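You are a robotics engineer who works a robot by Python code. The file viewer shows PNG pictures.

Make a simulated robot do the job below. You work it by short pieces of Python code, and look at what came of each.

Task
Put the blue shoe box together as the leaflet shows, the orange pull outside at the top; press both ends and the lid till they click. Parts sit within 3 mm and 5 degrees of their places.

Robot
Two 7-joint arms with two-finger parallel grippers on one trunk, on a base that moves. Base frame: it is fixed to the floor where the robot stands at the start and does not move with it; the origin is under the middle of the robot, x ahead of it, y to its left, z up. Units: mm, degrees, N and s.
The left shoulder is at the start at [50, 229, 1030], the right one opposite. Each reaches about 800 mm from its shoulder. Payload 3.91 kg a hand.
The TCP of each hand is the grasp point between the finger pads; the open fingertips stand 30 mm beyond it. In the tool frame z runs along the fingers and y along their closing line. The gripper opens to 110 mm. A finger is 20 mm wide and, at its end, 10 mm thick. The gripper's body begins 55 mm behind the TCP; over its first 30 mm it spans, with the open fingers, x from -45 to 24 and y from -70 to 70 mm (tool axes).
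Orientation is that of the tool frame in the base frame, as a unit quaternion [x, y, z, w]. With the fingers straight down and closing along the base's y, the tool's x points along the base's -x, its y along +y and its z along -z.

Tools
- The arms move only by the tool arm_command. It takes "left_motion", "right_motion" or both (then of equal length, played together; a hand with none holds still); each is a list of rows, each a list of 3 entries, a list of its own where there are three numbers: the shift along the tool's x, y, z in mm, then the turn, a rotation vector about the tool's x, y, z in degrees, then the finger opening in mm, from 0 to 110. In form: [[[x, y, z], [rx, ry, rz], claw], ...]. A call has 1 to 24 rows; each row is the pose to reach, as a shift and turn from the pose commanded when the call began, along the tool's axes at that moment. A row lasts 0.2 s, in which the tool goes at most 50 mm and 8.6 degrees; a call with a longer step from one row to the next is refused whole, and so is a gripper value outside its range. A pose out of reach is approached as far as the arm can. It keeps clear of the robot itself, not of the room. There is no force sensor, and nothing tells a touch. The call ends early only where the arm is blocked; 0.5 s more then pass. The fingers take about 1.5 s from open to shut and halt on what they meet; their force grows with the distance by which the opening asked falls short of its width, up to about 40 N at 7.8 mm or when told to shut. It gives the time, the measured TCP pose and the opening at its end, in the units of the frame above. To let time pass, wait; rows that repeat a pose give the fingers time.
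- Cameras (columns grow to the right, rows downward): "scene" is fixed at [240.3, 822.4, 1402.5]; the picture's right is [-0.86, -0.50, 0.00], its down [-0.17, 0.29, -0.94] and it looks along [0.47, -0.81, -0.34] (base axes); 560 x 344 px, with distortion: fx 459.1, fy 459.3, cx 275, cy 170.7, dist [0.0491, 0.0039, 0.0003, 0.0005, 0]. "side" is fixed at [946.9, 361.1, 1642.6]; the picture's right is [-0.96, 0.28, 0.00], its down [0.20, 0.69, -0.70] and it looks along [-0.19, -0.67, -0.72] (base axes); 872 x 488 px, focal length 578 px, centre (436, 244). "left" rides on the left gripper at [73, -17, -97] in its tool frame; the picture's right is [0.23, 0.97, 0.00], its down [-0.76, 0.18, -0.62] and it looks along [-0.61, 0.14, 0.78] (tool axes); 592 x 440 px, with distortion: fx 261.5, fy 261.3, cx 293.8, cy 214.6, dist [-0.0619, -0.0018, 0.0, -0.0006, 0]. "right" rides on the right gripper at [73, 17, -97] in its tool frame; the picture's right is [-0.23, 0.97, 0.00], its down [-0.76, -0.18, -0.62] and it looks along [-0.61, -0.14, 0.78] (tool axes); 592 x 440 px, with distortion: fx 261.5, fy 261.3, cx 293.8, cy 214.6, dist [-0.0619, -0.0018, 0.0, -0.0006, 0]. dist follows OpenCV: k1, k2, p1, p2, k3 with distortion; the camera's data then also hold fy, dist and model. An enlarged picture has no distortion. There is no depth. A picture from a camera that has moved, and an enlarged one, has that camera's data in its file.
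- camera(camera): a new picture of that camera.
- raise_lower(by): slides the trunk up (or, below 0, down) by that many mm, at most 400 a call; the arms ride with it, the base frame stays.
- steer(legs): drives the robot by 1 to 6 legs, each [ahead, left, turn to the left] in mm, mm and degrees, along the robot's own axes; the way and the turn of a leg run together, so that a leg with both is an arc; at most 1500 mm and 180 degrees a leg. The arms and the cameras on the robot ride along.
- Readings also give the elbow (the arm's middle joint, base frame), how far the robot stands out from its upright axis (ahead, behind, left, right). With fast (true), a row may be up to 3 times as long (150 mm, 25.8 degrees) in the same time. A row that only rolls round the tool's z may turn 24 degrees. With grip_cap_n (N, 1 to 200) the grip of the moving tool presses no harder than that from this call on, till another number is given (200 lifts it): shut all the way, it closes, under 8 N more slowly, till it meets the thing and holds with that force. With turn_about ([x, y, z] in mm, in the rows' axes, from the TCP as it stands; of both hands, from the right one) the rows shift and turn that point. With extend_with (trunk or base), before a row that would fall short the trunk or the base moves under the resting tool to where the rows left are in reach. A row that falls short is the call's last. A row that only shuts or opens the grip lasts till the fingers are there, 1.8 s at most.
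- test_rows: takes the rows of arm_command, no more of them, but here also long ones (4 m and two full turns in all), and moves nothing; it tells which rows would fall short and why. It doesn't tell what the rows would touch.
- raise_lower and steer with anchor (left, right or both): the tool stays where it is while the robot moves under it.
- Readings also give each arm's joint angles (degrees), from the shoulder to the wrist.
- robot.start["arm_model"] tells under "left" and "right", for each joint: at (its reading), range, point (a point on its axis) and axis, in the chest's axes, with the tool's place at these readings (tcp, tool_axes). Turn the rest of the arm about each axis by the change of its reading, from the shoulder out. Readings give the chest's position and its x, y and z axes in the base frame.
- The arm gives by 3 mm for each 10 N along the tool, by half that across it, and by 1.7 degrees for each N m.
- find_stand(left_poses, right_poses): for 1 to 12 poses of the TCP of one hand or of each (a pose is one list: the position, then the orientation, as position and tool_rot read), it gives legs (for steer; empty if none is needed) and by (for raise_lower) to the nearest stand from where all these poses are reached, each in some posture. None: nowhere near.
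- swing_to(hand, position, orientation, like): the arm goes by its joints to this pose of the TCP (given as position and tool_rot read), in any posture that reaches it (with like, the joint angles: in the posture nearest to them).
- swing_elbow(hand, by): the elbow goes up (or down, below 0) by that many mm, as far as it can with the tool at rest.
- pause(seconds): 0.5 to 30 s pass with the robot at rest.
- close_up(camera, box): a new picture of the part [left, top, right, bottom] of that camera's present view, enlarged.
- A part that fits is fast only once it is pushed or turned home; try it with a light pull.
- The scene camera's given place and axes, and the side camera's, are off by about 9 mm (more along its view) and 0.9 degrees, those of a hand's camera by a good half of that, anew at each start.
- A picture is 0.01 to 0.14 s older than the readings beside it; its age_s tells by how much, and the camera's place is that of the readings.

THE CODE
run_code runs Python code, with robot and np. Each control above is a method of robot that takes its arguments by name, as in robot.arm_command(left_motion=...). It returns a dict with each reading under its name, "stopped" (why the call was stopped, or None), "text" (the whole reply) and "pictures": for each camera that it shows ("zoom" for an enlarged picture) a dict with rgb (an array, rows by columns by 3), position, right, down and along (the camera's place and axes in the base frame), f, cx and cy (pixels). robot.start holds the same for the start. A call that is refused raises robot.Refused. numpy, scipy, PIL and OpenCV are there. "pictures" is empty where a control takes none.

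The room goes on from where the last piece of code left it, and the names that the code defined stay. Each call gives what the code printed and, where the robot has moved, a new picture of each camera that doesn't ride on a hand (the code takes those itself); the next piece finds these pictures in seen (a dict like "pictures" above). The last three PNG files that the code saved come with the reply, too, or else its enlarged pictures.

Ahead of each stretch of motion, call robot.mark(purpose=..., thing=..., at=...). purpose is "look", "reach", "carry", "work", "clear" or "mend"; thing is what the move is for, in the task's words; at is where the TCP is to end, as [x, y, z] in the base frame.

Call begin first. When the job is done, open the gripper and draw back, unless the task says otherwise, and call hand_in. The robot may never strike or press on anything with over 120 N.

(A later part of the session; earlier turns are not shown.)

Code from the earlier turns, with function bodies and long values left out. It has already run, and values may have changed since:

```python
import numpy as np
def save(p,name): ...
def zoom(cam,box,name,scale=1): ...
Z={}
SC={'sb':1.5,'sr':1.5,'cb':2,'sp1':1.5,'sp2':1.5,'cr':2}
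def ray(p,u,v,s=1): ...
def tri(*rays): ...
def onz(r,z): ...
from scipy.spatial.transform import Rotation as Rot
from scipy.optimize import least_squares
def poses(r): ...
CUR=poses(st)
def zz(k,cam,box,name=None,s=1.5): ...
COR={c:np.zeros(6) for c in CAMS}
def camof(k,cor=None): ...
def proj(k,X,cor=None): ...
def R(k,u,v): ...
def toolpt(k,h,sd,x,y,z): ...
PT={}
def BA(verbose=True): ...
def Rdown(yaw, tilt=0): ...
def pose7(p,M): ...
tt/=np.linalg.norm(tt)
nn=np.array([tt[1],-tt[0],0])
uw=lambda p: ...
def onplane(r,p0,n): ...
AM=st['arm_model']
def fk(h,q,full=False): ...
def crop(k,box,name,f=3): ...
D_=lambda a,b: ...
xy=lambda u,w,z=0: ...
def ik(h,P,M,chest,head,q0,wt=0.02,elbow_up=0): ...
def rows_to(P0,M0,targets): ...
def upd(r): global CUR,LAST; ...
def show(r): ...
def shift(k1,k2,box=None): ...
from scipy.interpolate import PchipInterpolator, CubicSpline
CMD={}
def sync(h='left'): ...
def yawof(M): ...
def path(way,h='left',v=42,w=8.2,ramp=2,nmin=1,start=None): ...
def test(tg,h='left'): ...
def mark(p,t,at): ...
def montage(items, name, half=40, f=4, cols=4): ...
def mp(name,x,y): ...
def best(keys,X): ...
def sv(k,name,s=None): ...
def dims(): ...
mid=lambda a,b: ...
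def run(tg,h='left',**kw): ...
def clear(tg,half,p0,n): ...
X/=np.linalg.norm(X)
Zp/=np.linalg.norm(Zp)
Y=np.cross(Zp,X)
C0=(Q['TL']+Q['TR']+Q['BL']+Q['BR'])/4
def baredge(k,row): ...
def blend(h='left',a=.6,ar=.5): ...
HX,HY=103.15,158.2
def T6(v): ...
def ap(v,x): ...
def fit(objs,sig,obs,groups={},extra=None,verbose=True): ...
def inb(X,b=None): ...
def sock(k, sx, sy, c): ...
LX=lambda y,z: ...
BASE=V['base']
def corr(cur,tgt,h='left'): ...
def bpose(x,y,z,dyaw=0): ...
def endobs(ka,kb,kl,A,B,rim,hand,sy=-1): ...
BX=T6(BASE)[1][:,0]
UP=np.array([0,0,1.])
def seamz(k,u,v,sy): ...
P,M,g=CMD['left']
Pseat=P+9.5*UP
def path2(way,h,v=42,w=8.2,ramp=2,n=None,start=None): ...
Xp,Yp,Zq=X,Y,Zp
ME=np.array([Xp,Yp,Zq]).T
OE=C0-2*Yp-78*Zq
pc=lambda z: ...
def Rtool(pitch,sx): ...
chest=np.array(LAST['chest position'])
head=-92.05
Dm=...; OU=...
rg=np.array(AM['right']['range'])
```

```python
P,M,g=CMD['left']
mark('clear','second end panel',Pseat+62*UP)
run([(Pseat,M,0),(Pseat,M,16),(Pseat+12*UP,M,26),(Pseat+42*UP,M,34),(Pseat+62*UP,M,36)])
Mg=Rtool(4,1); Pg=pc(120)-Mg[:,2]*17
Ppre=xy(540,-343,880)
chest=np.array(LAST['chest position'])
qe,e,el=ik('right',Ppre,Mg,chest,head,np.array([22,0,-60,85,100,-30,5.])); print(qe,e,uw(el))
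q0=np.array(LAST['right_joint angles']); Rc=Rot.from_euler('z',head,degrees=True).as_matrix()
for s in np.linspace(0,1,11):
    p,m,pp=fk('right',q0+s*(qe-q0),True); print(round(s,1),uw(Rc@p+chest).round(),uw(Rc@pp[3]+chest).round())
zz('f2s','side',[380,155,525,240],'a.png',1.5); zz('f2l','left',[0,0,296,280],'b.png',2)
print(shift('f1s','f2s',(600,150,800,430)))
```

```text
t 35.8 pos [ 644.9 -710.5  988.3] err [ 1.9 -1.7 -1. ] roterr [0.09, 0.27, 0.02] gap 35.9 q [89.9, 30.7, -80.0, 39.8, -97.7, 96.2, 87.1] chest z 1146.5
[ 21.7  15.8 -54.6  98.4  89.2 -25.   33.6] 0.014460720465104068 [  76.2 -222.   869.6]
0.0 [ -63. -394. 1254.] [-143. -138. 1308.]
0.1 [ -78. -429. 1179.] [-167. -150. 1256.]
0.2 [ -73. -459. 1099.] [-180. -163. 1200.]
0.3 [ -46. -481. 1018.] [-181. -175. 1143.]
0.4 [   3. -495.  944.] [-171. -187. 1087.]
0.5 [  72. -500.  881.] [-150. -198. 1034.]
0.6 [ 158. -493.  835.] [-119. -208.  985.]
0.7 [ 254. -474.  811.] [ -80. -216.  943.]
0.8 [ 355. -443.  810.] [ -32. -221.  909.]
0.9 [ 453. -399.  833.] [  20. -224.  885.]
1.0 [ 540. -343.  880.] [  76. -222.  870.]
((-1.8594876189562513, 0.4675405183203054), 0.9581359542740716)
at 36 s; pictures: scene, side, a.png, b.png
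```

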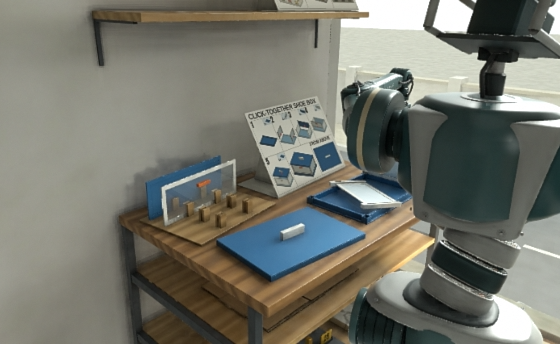

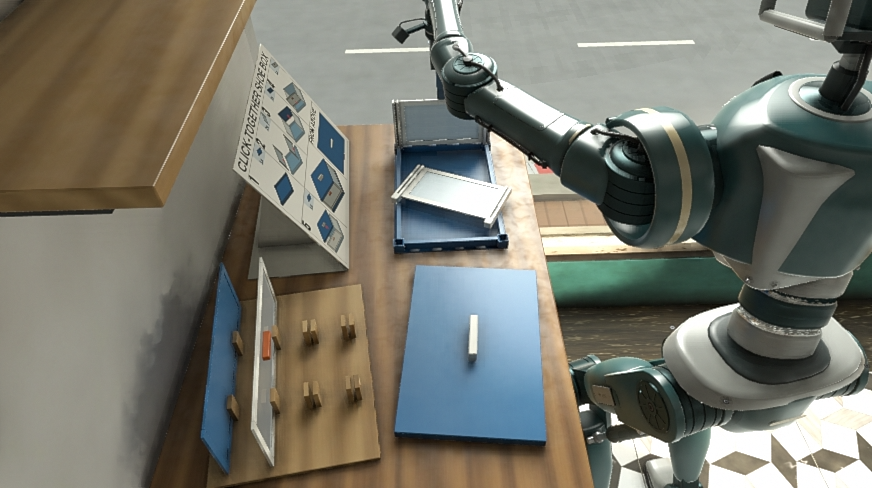

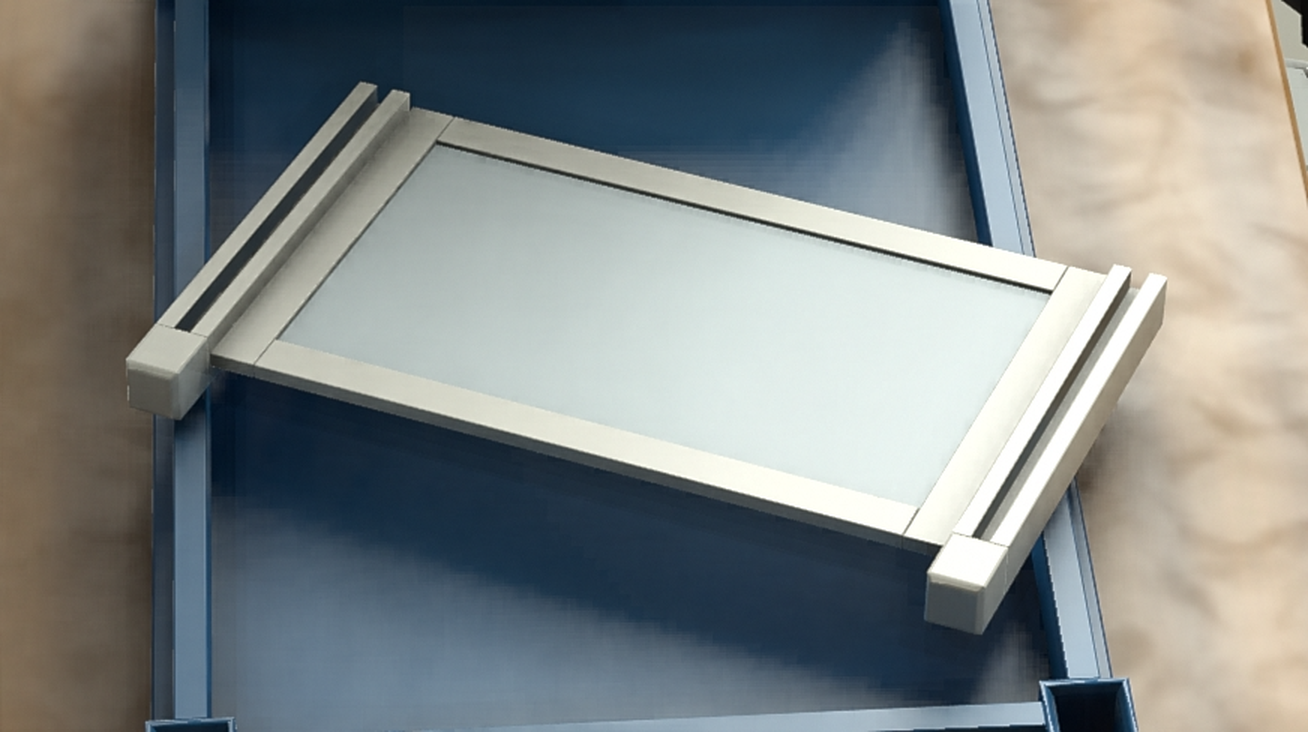

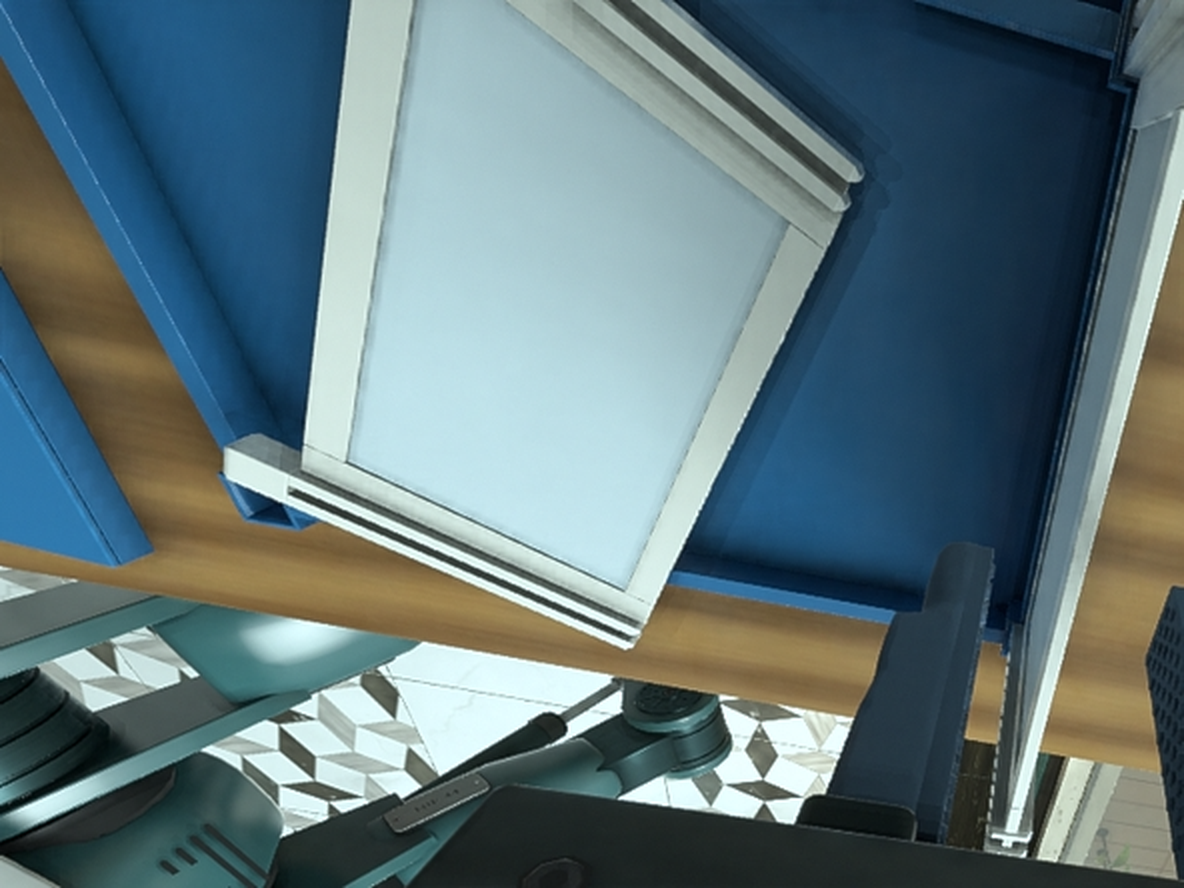

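```python
OE=OE+0.6*nn+0.2*tt
for Ppre,pit in [(xy(530,-343,910),15),(xy(520,-350,930),20),(xy(500,-360,920),20)]:
    Mp=Rtool(pit,1)
    qe,e,el=ik('right',Ppre,Mp,chest,head,np.array([35,10,-70,90,100,-25,20.]))
    zs=[uw(Rc@fk('right',q0+s*(qe-q0))[0]+chest) for s in np.linspace(0,1,21)]
    print(qe,round(e,2),uw(el),'dip',round(Ppre[2]-min(z[2] for z in zs)),'wmin',round(min(z[1] for z in zs)))
Ppre,Mp=xy(530,-343,910),Rtool(15,1)
qe,e,el=ik('right',Ppre,Mp,chest,head,np.array([35,10,-70,90,100,-25,20.]))
mark('mend','fallen end panel',pc(120)-Mg[:,2]*17)
try:
    r=upd(robot.swing_to(hand='right',position=[float(v) for v in Ppre],orientation=[float(v) for v in Rot.from_matrix(Mp).as_quat()],like=[float(v) for v in qe])); print(r['text'])
except robot.Refused as ex: print('refused',ex)
```

```text
[ 25.6  16.8 -52.7 107.9  61.6 -38.1  65.9] 0.02 [  74.8 -241.2  880. ] dip 90 wmin -496
[ 29.9  17.9 -52.  111.3  58.3 -45.7  74.2] 0.02 [  73.2 -260.8  892.6] dip 88 wmin -495
[ 30.8  22.9 -53.2 111.3  63.4 -42.1  71.4] 0.02 [  48.1 -266.2  902.1] dip 72 wmin -498
time_s: 39.6
left_position: [645.0, -710.4, 988.1]
left_tool_rot: [0.993, -0.119, 0.0, 0.0]
left_finger_gap: 35.9
left_joint angles: [90.0, 30.7, -80.0, 39.8, -97.7, 96.3, 87.1]
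left_elbow: [680.3, -411.0, 1150.1]
right_position: [426.2, -465.8, 910.4]
right_tool_rot: [0.649, 0.457, 0.392, 0.465]
right_finger_gap: 110.3
right_joint angles: [33.3, 21.4, -61.8, 108.3, 60.2, -30.5, 74.9]
right_elbow: [-15.7, -280.4, 902.6]
trunk travel left (down, up): [-366.0, 137.0]
robot x, y, heading: [320.2, -73.8, -92.1]
stands out: [684.0, 295.0, 447.0, 391.0]
chest position: [320.9, -72.7, 1145.9]
chest axes: [[-0.0354, -0.9994, 0.0001], [0.9994, -0.0354, 0.0], [0.0, 0.0001, 1.0]]
at 40 s; pictures: scene, side
```

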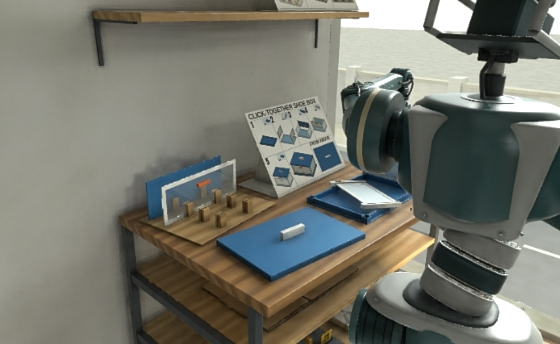

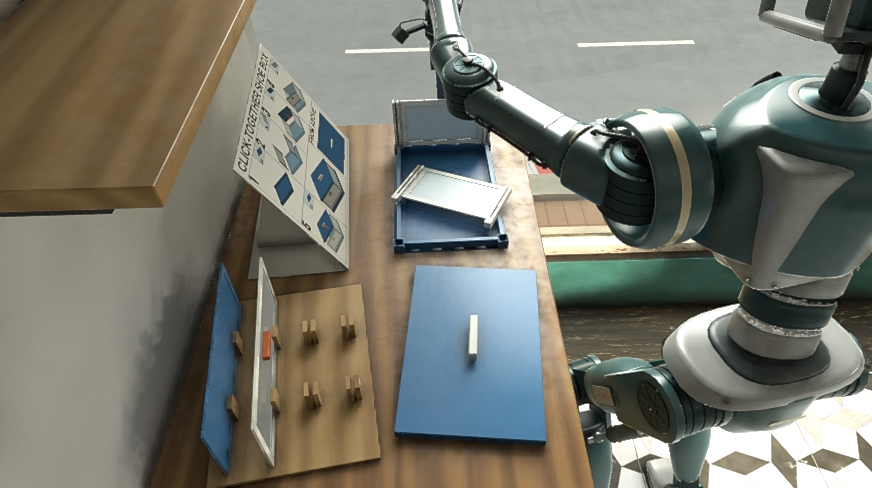

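```python
CMD['right']=(Ppre,Mp,110); blend('right',.5,.5)
def intool(k,h,X): p,M,g=Z[k]['pose'][h]; return (X-p)@M
p,M,g=Z['g2l']['pose']['left']
for uv,xx in [((573,318),10),((480,320),9),((450,440),9),((427,441),9),((400,580),10),((365,786),11),((343,797),13)]:
    print(uv,intool('g2l','left',onplane(R('g2l',*uv),p+M[:,0]*xx,M[:,0])))
zz('r1','right',[0,0,592,440],'a.png',2)
zz('r1a','right',[200,130,400,280],'b.png',2)
zz('l5','left',[100,150,330,320],'c.png',2);
```

```text
(573, 318) [10.  -2.4 28.3]
(480, 320) [  9.  -12.2  25.5]
(450, 440) [  9.  -13.7   1.8]
(427, 441) [  9.  -15.7   1. ]
(400, 580) [ 10.  -16.1 -20.1]
(365, 786) [ 11.  -16.2 -41.7]
(343, 797) [ 13.  -17.4 -44.5]
at 40 s; pictures: a.png, b.png, c.png
```

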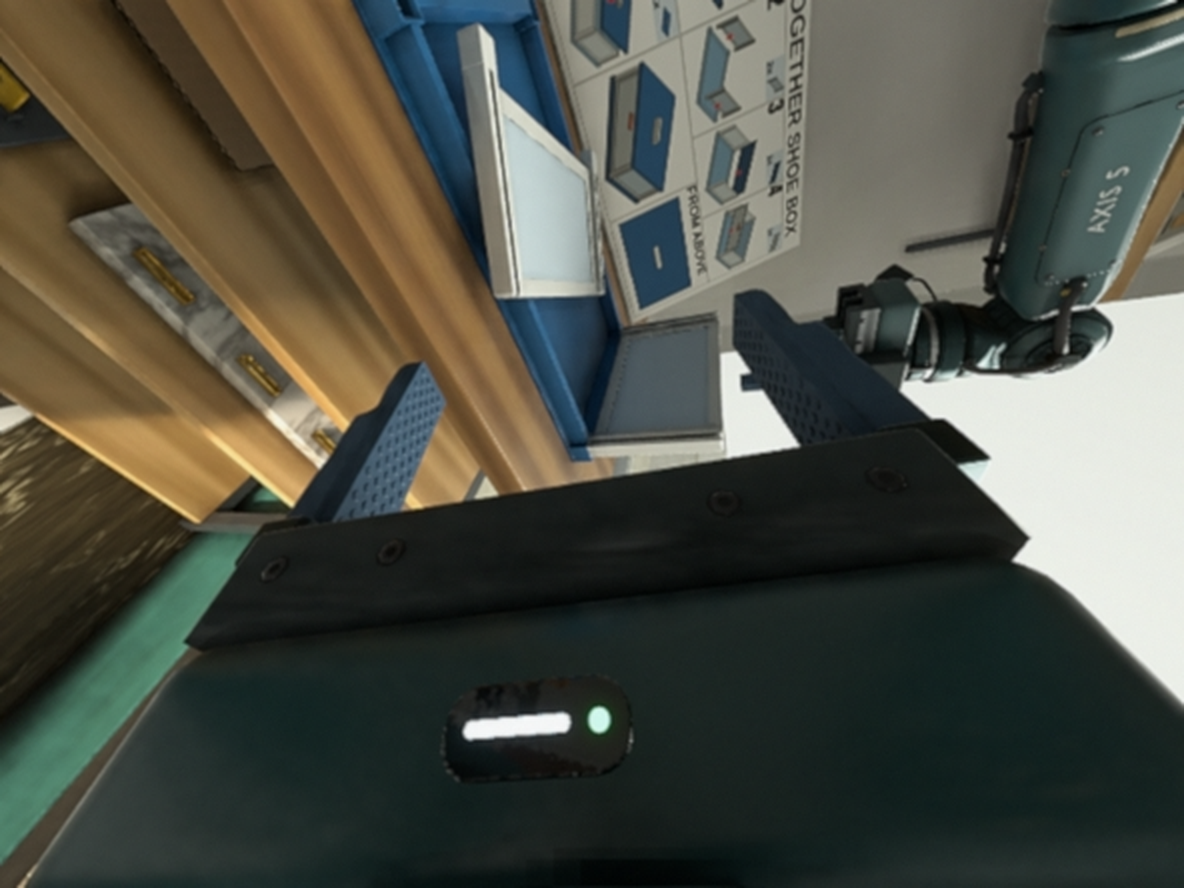

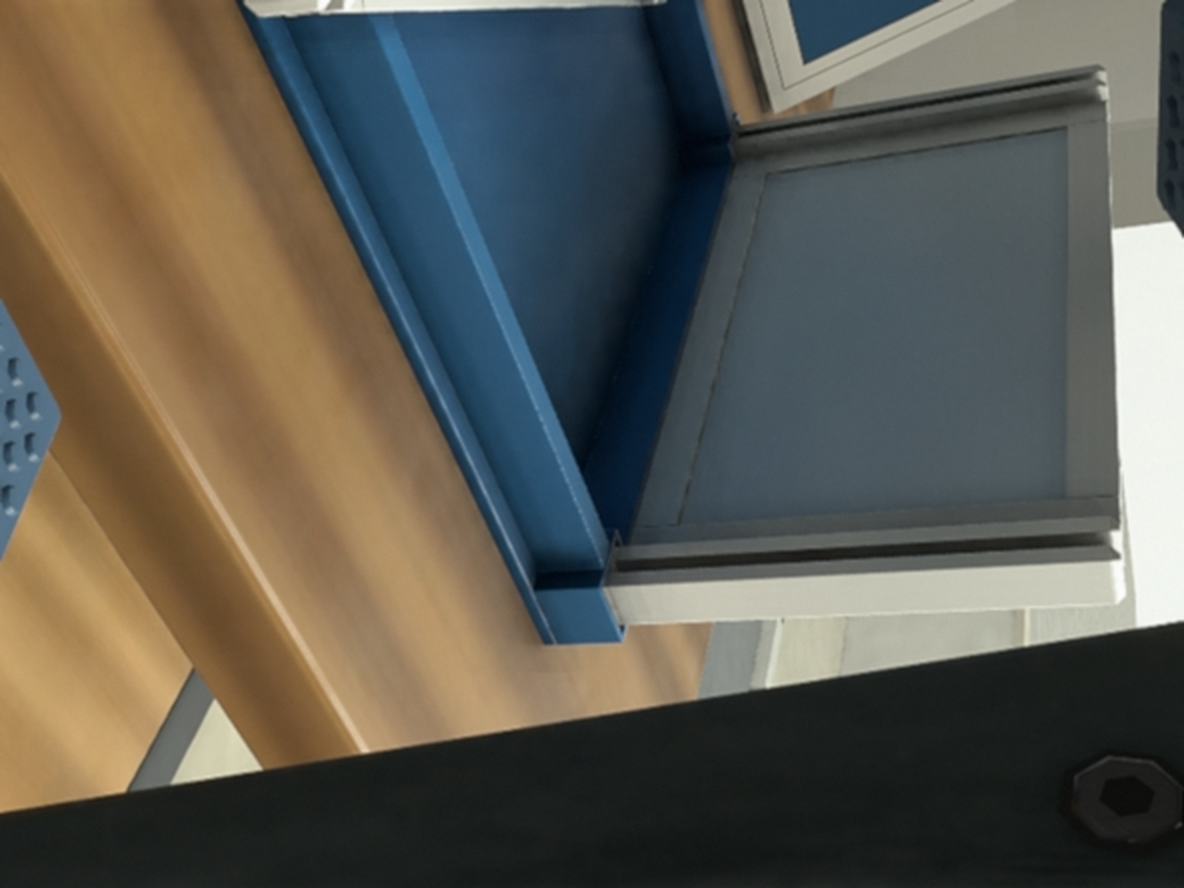

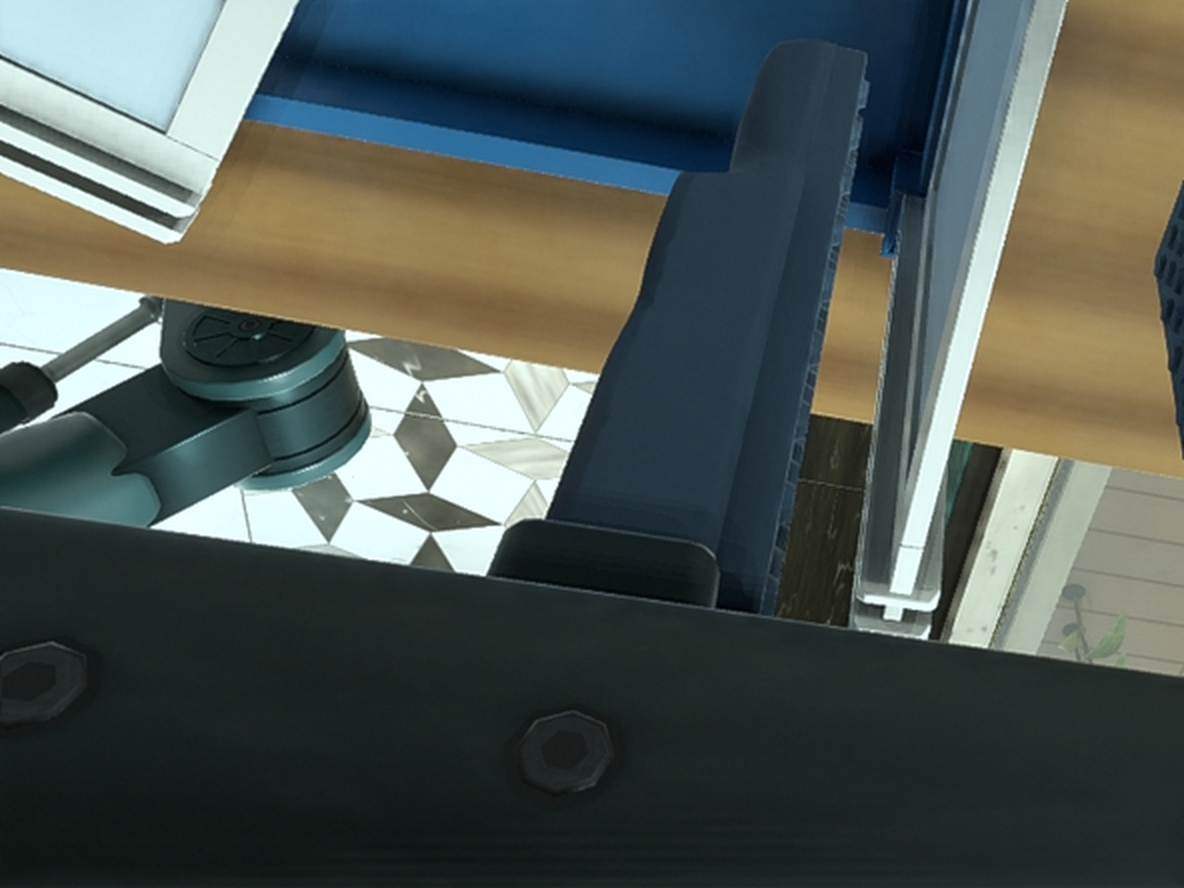

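```python
Mg=Rtool(5,1); zt=Mg[:,2]
Pg=pc(120)-zt*17; Pg[2]=828.6; print(uw(Pg))
P1=Pg-zt*42
tg=path2([(xy(565,-342,860),Rtool(9,1),40),(Pg-zt*68+2*UP,Mg,24),(P1,Mg,24)],'right',v=18)
print(len(tg),[(uw(t[0]).round().tolist(),round(t[2])) for t in tg])
Mu=Dm@Mg; Pu=OU+Dm@(Pg-OE)
full=tg+[(Pg,Mg,24)]+path2([(Pg+60*UP,Mg,0),(Pu,Mu,0)],'right',start=(Pg,Mg,0))
print(test(full,'right'))
```

```text
[ 653.8 -340.9  828.6]
9 [([533.0, -343.0, 905.0], 101), ([539.0, -343.0, 896.0], 85), ([549.0, -343.0, 882.0], 64), ([559.0, -342.0, 868.0], 48), ([569.0, -342.0, 854.0], 35), ([580.0, -341.0, 841.0], 26), ([595.0, -341.0, 834.0], 24), ([606.0, -341.0, 832.0], 24), ([612.0, -341.0, 832.0], 24)]
every row is in reach
at 40 s; pictures: scene, side
```

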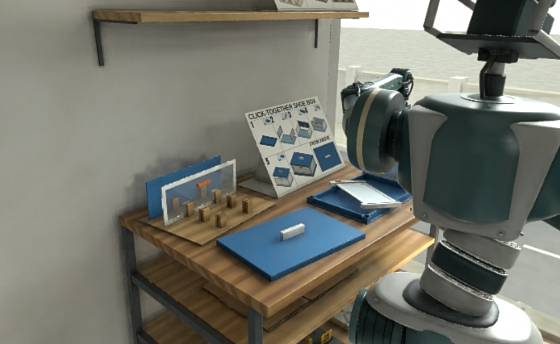

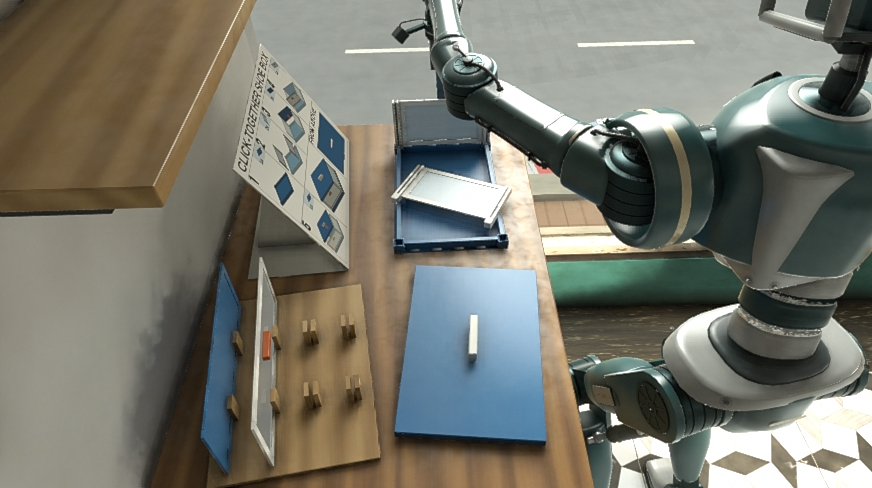

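```python
tg=path2([(xy(565,-342,860),Rtool(9,1),24),(Pg-zt*68+2*UP,Mg,24),(P1,Mg,24)],'right',v=14)
tg=[(p,m,24) for p,m,g in tg]; print([uw(t[0]).round().tolist() for t in tg])
run(tg,'right'); print(uw(CUR['right'][0]))
zz('r2a','right',[200,90,400,240],'a.png',2)
zz('s6','side',[470,165,570,225],'b.png',1.5)
zz('l6','left',[60,140,260,280],'c.png',2);
```

```text
[[532.0, -343.0, 906.0], [537.0, -343.0, 899.0], [544.0, -343.0, 888.0], [552.0, -343.0, 877.0], [560.0, -342.0, 866.0], [568.0, -342.0, 856.0], [576.0, -341.0, 845.0], [586.0, -341.0, 837.0], [599.0, -341.0, 833.0], [608.0, -341.0, 832.0], [612.0, -341.0, 832.0]]
t 42.1 pos [ 506.2 -483.5  833.7] err [-0.7  0.   1.4] roterr [0.05, 0.15, 0.14] gap 24.0 q [26.8, 4.5, -62.0, 79.4, 103.2, -19.7, 16.5] chest z 1145.9
[ 611.3 -341.   833.7]
at 42 s; pictures: scene, side, a.png, b.png, c.png
```

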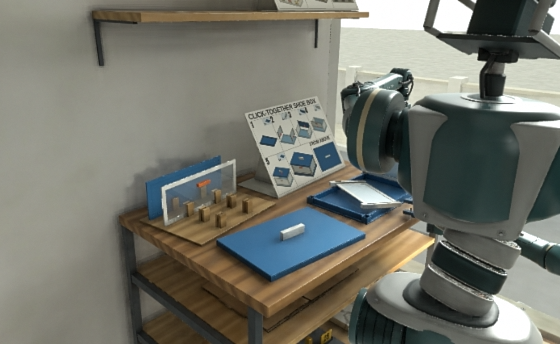

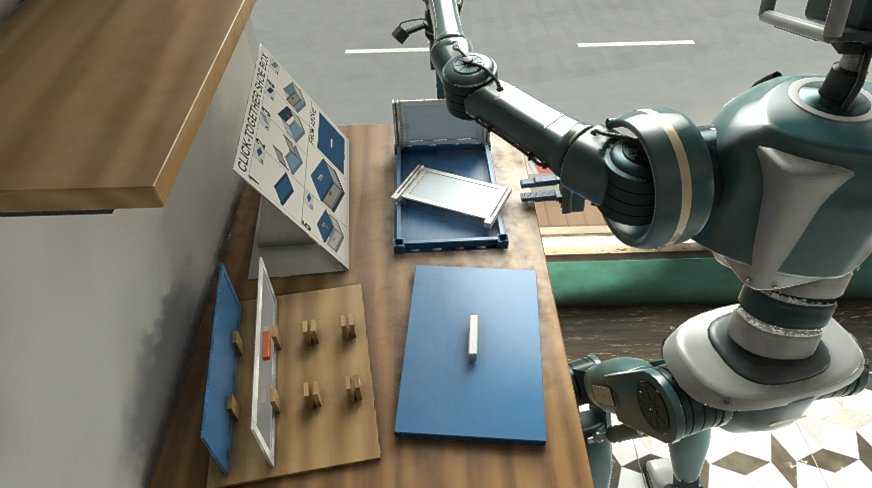

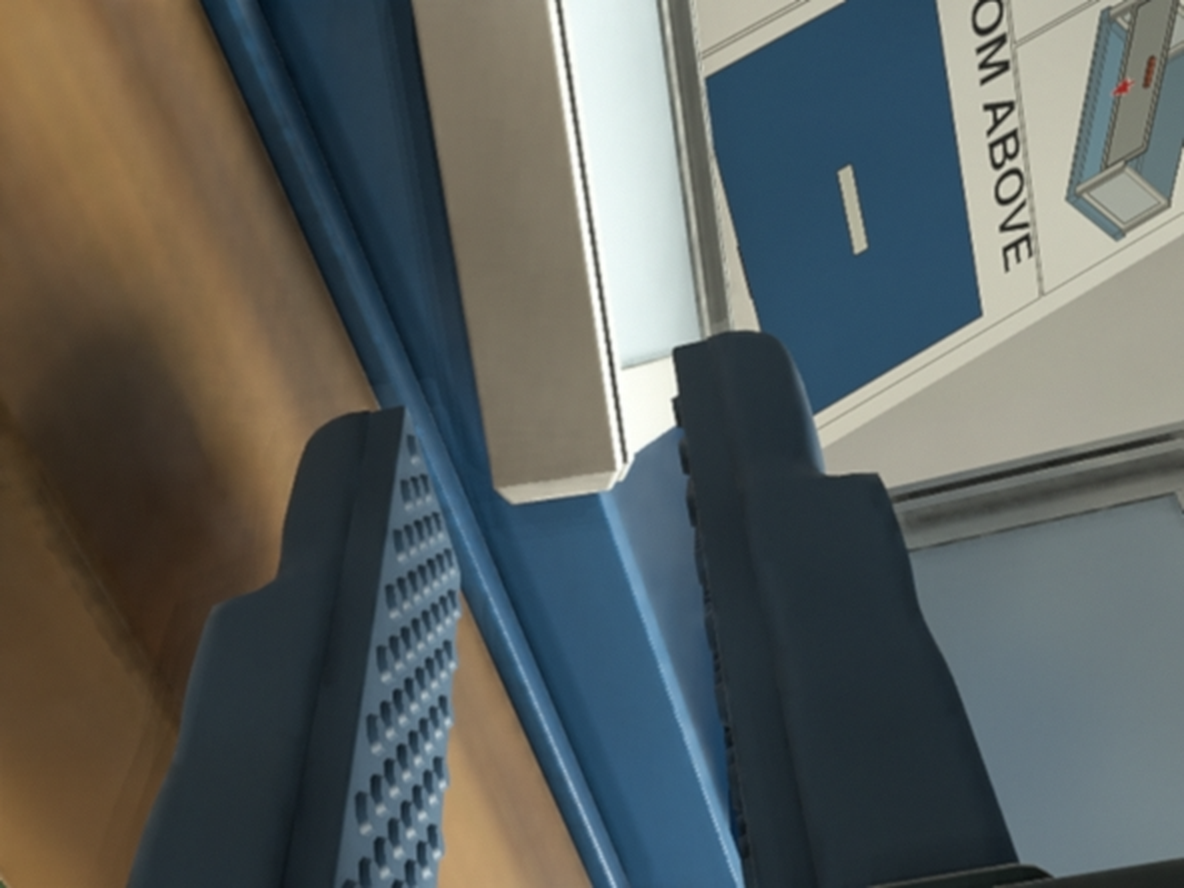

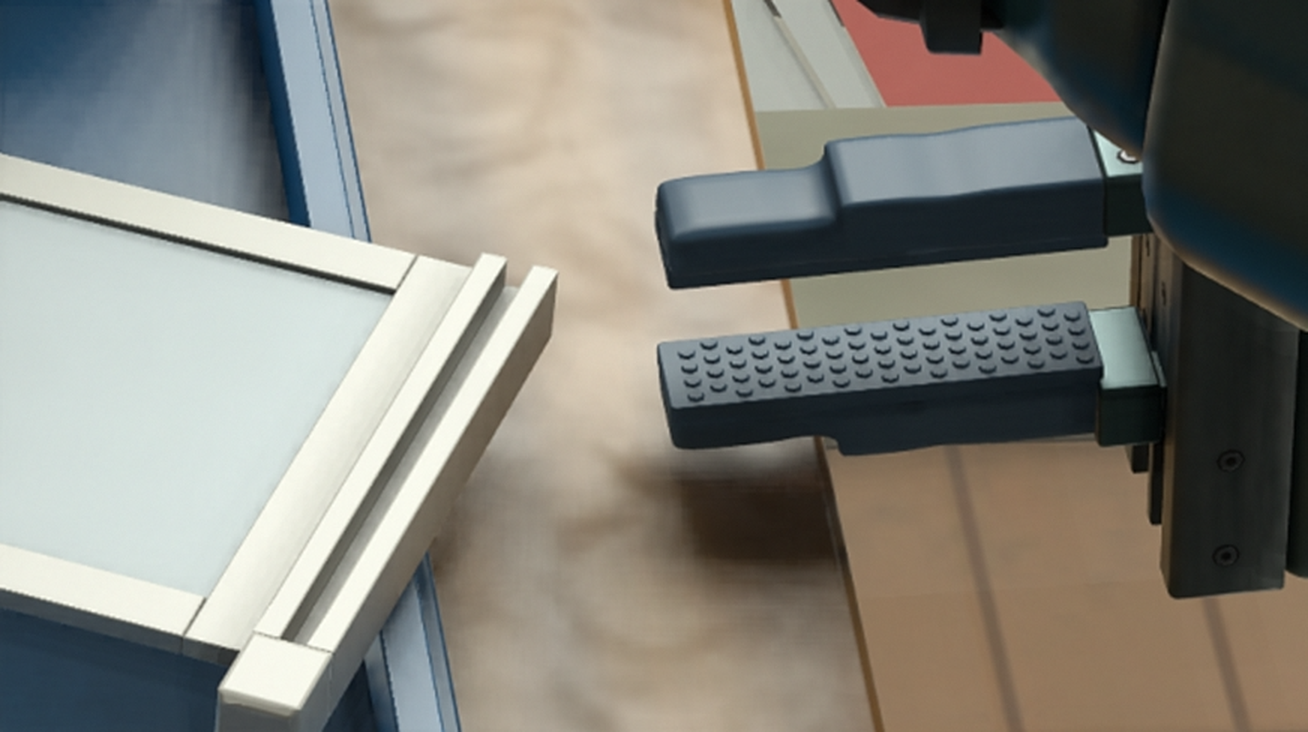

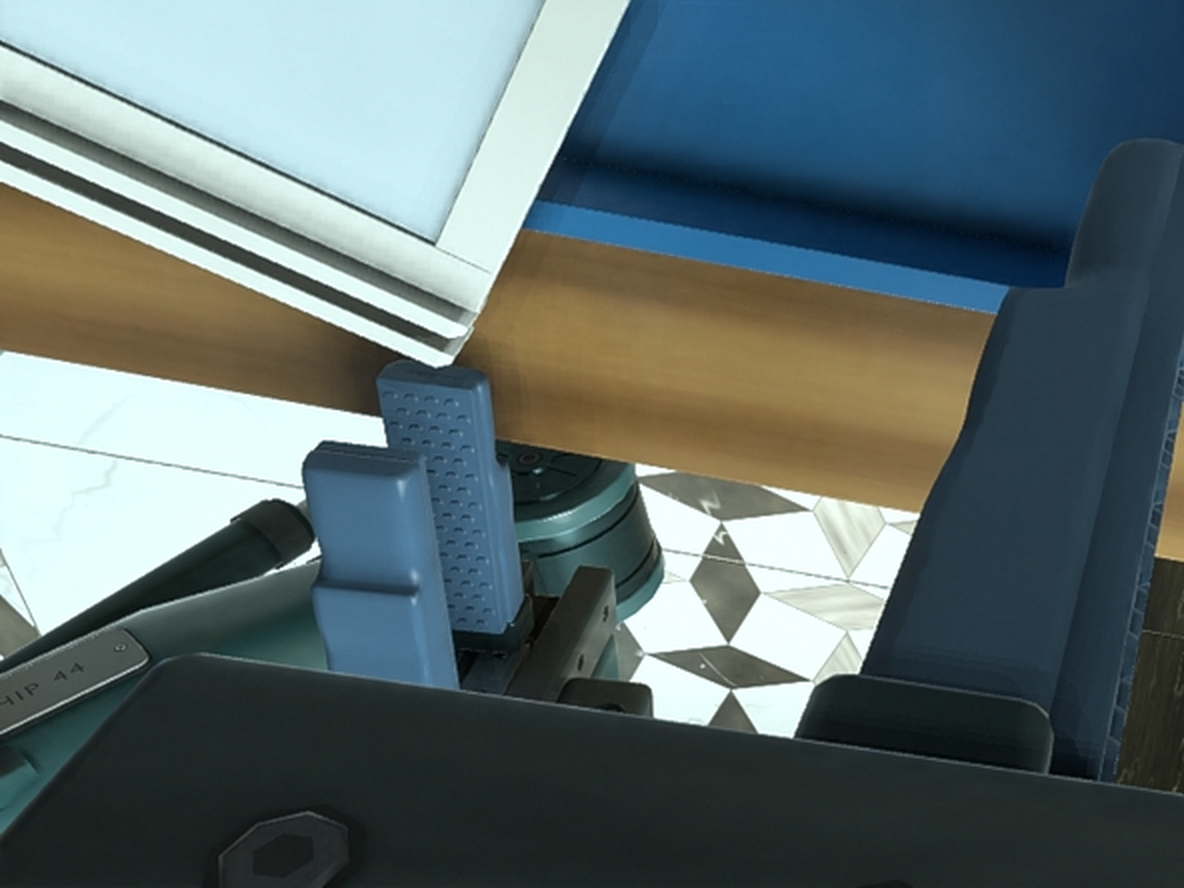

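```python
for n,o in [('tip -w',[('s6',657,344),('l6',476,387),('r2a',462,595)]),('tip +w',[('s6',672,408),('l6',382,378),('r2a',404,407)]),('post low',[('s6',552,335),('r2a',496,490)]),('post up',[('s6',557,272),('r2a',613,472),('l6',443,358)])]:
    x,e=tri(*[R(*a) for a in o]); x2,e2=tri(*[R(*a) for a in o if a[0]!='l6']); print(n,uw(x),e,uw(x2),e2)
print(uw(toolpt('r2a','right',-1,-10,.8,30)),uw(toolpt('r2a','right',-1,10,.8,30)))
print('table',uw(onplane(R('r2a',372,390),ap(BASE,(-113.5,0,0))+.6*nn,BX)))
```

```text
tip -w [ 640.3 -350.4  817. ] [1.8 0.6 1.8] [ 639.9 -349.6  817.6] [1.7 1.7]
tip +w [ 640.3 -330.4  819.2] [1.3 1.4 1.6] [ 640.3 -329.   820. ] [1. 1.]
post low [ 658.7 -349.4  819.7] [1.1 1.1] [ 658.7 -349.4  819.7] [1.1 1.1]
post up [ 659.2 -352.3  831.8] [1.3 1.7 1.4] [ 658.6 -350.7  833. ] [1. 1.]
[ 640.  -349.8  817.4] [ 640.1 -329.8  819.2]
table [ 683.5 -345.8  802.7]
at 42 s; pictures: none, as the robot has not moved
```

```python
BASE[:3]+=0.6*nn+0.2*tt
KP=[('r1a',543,644,(-113.5,-168.5,-22)),('r1a',621,642,(-113.5,-168.5,0)),('r1a',603,586,(-113.5,-147.9,0)),('r1a',678,524,(-84,-HY+2,12)),('r1a',1066,499,(-84,-HY+2,108)),('r1a',765,176,(84,-HY+2,12)),('r1a',1067,128,(84,-HY+2,108))]
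KW=[(k,u,v,ap(BASE,x)) for k,u,v,x in KP]+[('r0a',312,527,PT['B']),('r0a',889,529,PT['D']),('r0a',1060,432,PT['L2b'])]
KT=[('r2a',404,407,-1,9.7),('r2a',462,595,-1,-9.7),('r2a',673,348,1,9.7),('r0a',255,415,-1,0),('r0a',1005,260,1,0)]
def rr(c,show=False):
    cor=dict(COR);cor['right']=c; out=list(c/np.array([.3,.3,.3,3,3,4.5]))
    for k,u,v,Xw in KW:
        e=(proj(k,Xw,cor)-(u,v))*np.linalg.norm(Xw-Z[k]['position'])/(Z[k]['f']*SC[k]); out+=list(e/1.0)
        if show: print(k,e)
    for k,u,v,sd,x in KT:
        Xw=toolpt(k,'right',sd,x,.8,29.8); e=(proj(k,Xw,cor)-(u,v))*np.linalg.norm(Xw-Z[k]['position'])/(Z[k]['f']*SC[k]); out+=list(e/.5)
        if show: print(k,e)
    return np.array(out)
s=least_squares(rr,COR['right']); print(np.round(COR['right'],2).tolist(),np.round(s.x,2).tolist()); rr(s.x,True); COR['right']=s.x
for n,o in [('tip -w',[('s6',657,344),('r2a',462,595)]),('tip +w',[('s6',672,408),('r2a',404,407)]),('post low',[('s6',552,335),('r2a',496,490)]),('post up',[('s6',557,272),('r2a',613,472)])]:
    x,e=tri(*[R(*a) for a in o]); print(n,uw(x),e)
print('table',uw(onplane(R('r2a',372,390),ap(BASE,(-113.5,0,0)),BX)),'rim top',uw(onplane(R('r2a',690,720),ap(BASE,(-HX-3.6,0,0)),BX)),uw(onplane(R('r2a',668,720),ap(BASE,(-HX-3.6,0,0)),BX)))
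```

```text
[-0.4, 0.36, -0.06, 0.31, 4.11, 1.19] [-0.34, 0.39, -0.04, -0.71, 4.71, 0.82]
r1a [-0.6  0.9]
r1a [-0.2  0.6]
r1a [-1.7  0.6]
r1a [-1.1  0.3]
r1a [-0.5 -0.1]
r1a [-0.2 -0.7]
r1a [-0.2 -0.5]
r0a [ 1.3 -0. ]
r0a [1.3 0.7]
r0a [-0.1 -0.4]
r2a [-0.4  0.7]
r2a [-0.8 -1.1]
r2a [-0.4  0.8]
r0a [ 1.  -0.2]
r0a [ 0.9 -0.3]
tip -w [ 639.9 -350.   816.8] [1.3 1.3]
tip +w [ 640.2 -329.3  819.2] [0.7 0.7]
post low [ 658.6 -349.7  819. ] [0.7 0.7]
post up [ 658.6 -351.   832.2] [0.6 0.6]
table [ 683.5 -345.9  801.6] rim top [ 691.6 -413.6  824.7] [ 691.6 -412.7  821.4]
at 42 s; pictures: none, as the robot has not moved
```

```python
P,M,g=CMD['right']
tg=[(P+nn*a-UP*b,M,24) for a,b in [(5,1.5),(14,2.2),(25,2.4),(36,2.4),(42,2.4)]]
mark('mend','fallen end panel',tg[-1][0])
run(tg+[(tg[-1][0],M,0)],'right'); print(uw(CUR['right'][0]))
zz('r3a','right',[150,40,450,260],'a.png',2)
zz('s7','side',[380,155,560,255],'b.png',1.5);
```

```text
t 44.1 pos [ 547.2 -494.9  830.5] err [-0.3 -0.8  0.6] roterr [0.02, -0.08, 0.13] gap 14.1 q [27.4, -4.2, -59.8, 69.6, 104.2, -21.3, 11.1] chest z 1145.9
[ 653.9 -341.8  830.5]
at 44 s; pictures: scene, side, a.png, b.png
```

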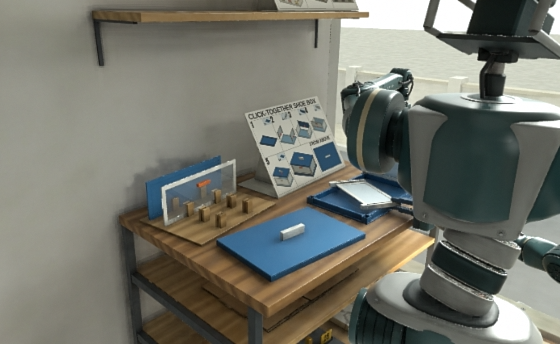

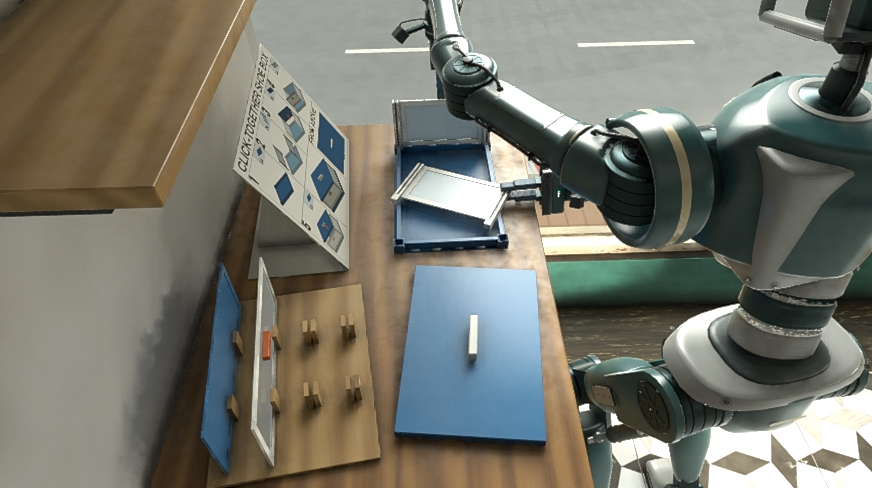

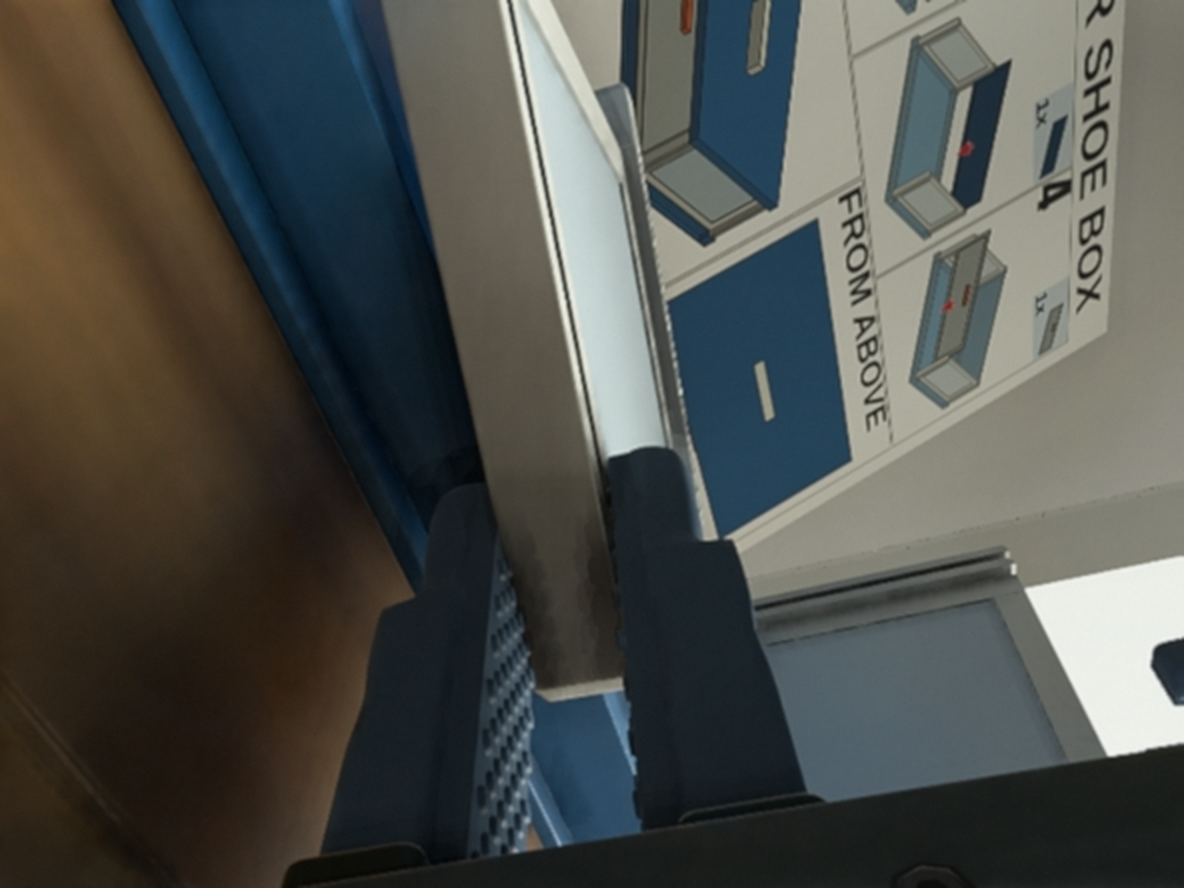

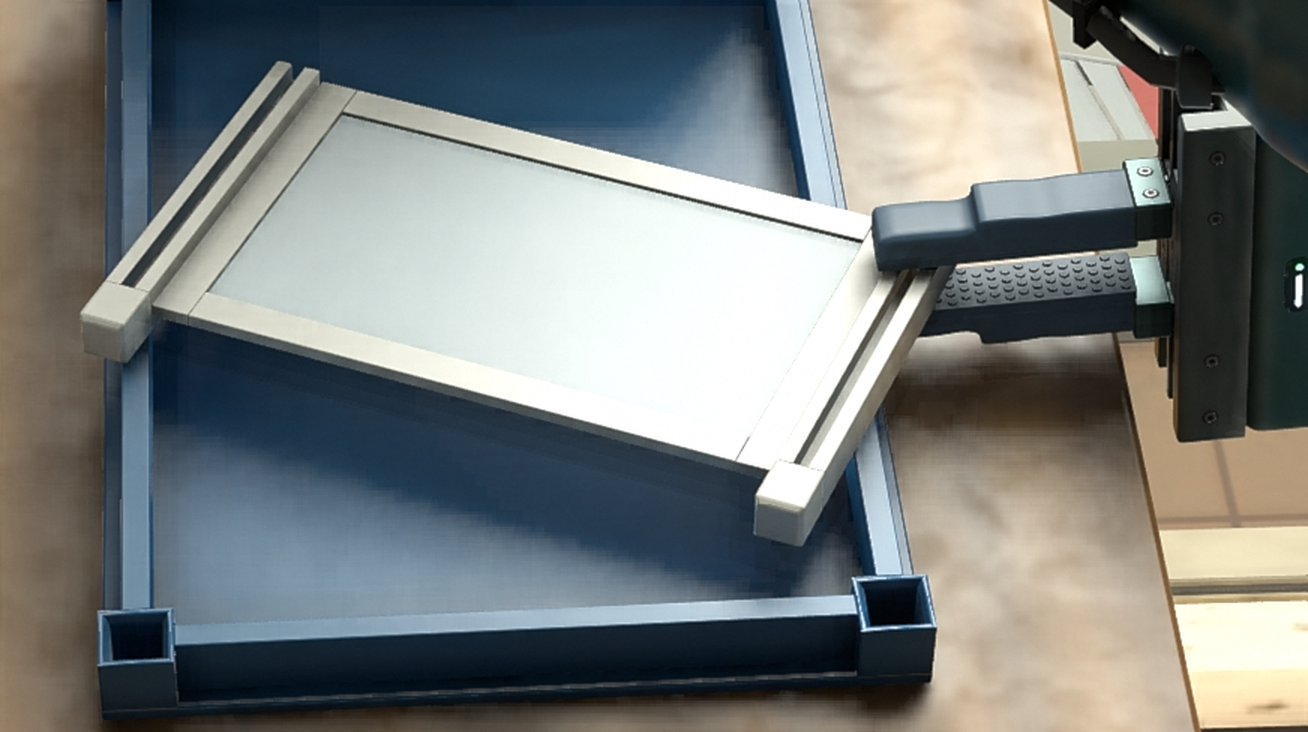

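```python
P,M,g=CMD['right']
mark('mend','fallen end panel',P+42*UP)
run([(P+UP*a,M,0) for a in (4,12,24,36,42)],'right')
zz('r4a','right',[150,0,450,260],'a.png',2)
zz('s8','side',[380,135,560,235],'b.png',1.5); zz('c8','scene',[320,150,413,215],'c.png',2); zz('l8','left',[0,0,296,280],None,2);
```

```text
t 45.6 pos [ 547.7 -494.6  872. ] err [ 0.2 -0.5  0.1] roterr [0.07, 0.26, 0.26] gap 13.6 q [36.6, 0.6, -69.9, 77.2, 96.6, -13.1, 32.4] chest z 1146.4
at 46 s; pictures: scene, side, a.png, b.png, c.png
```

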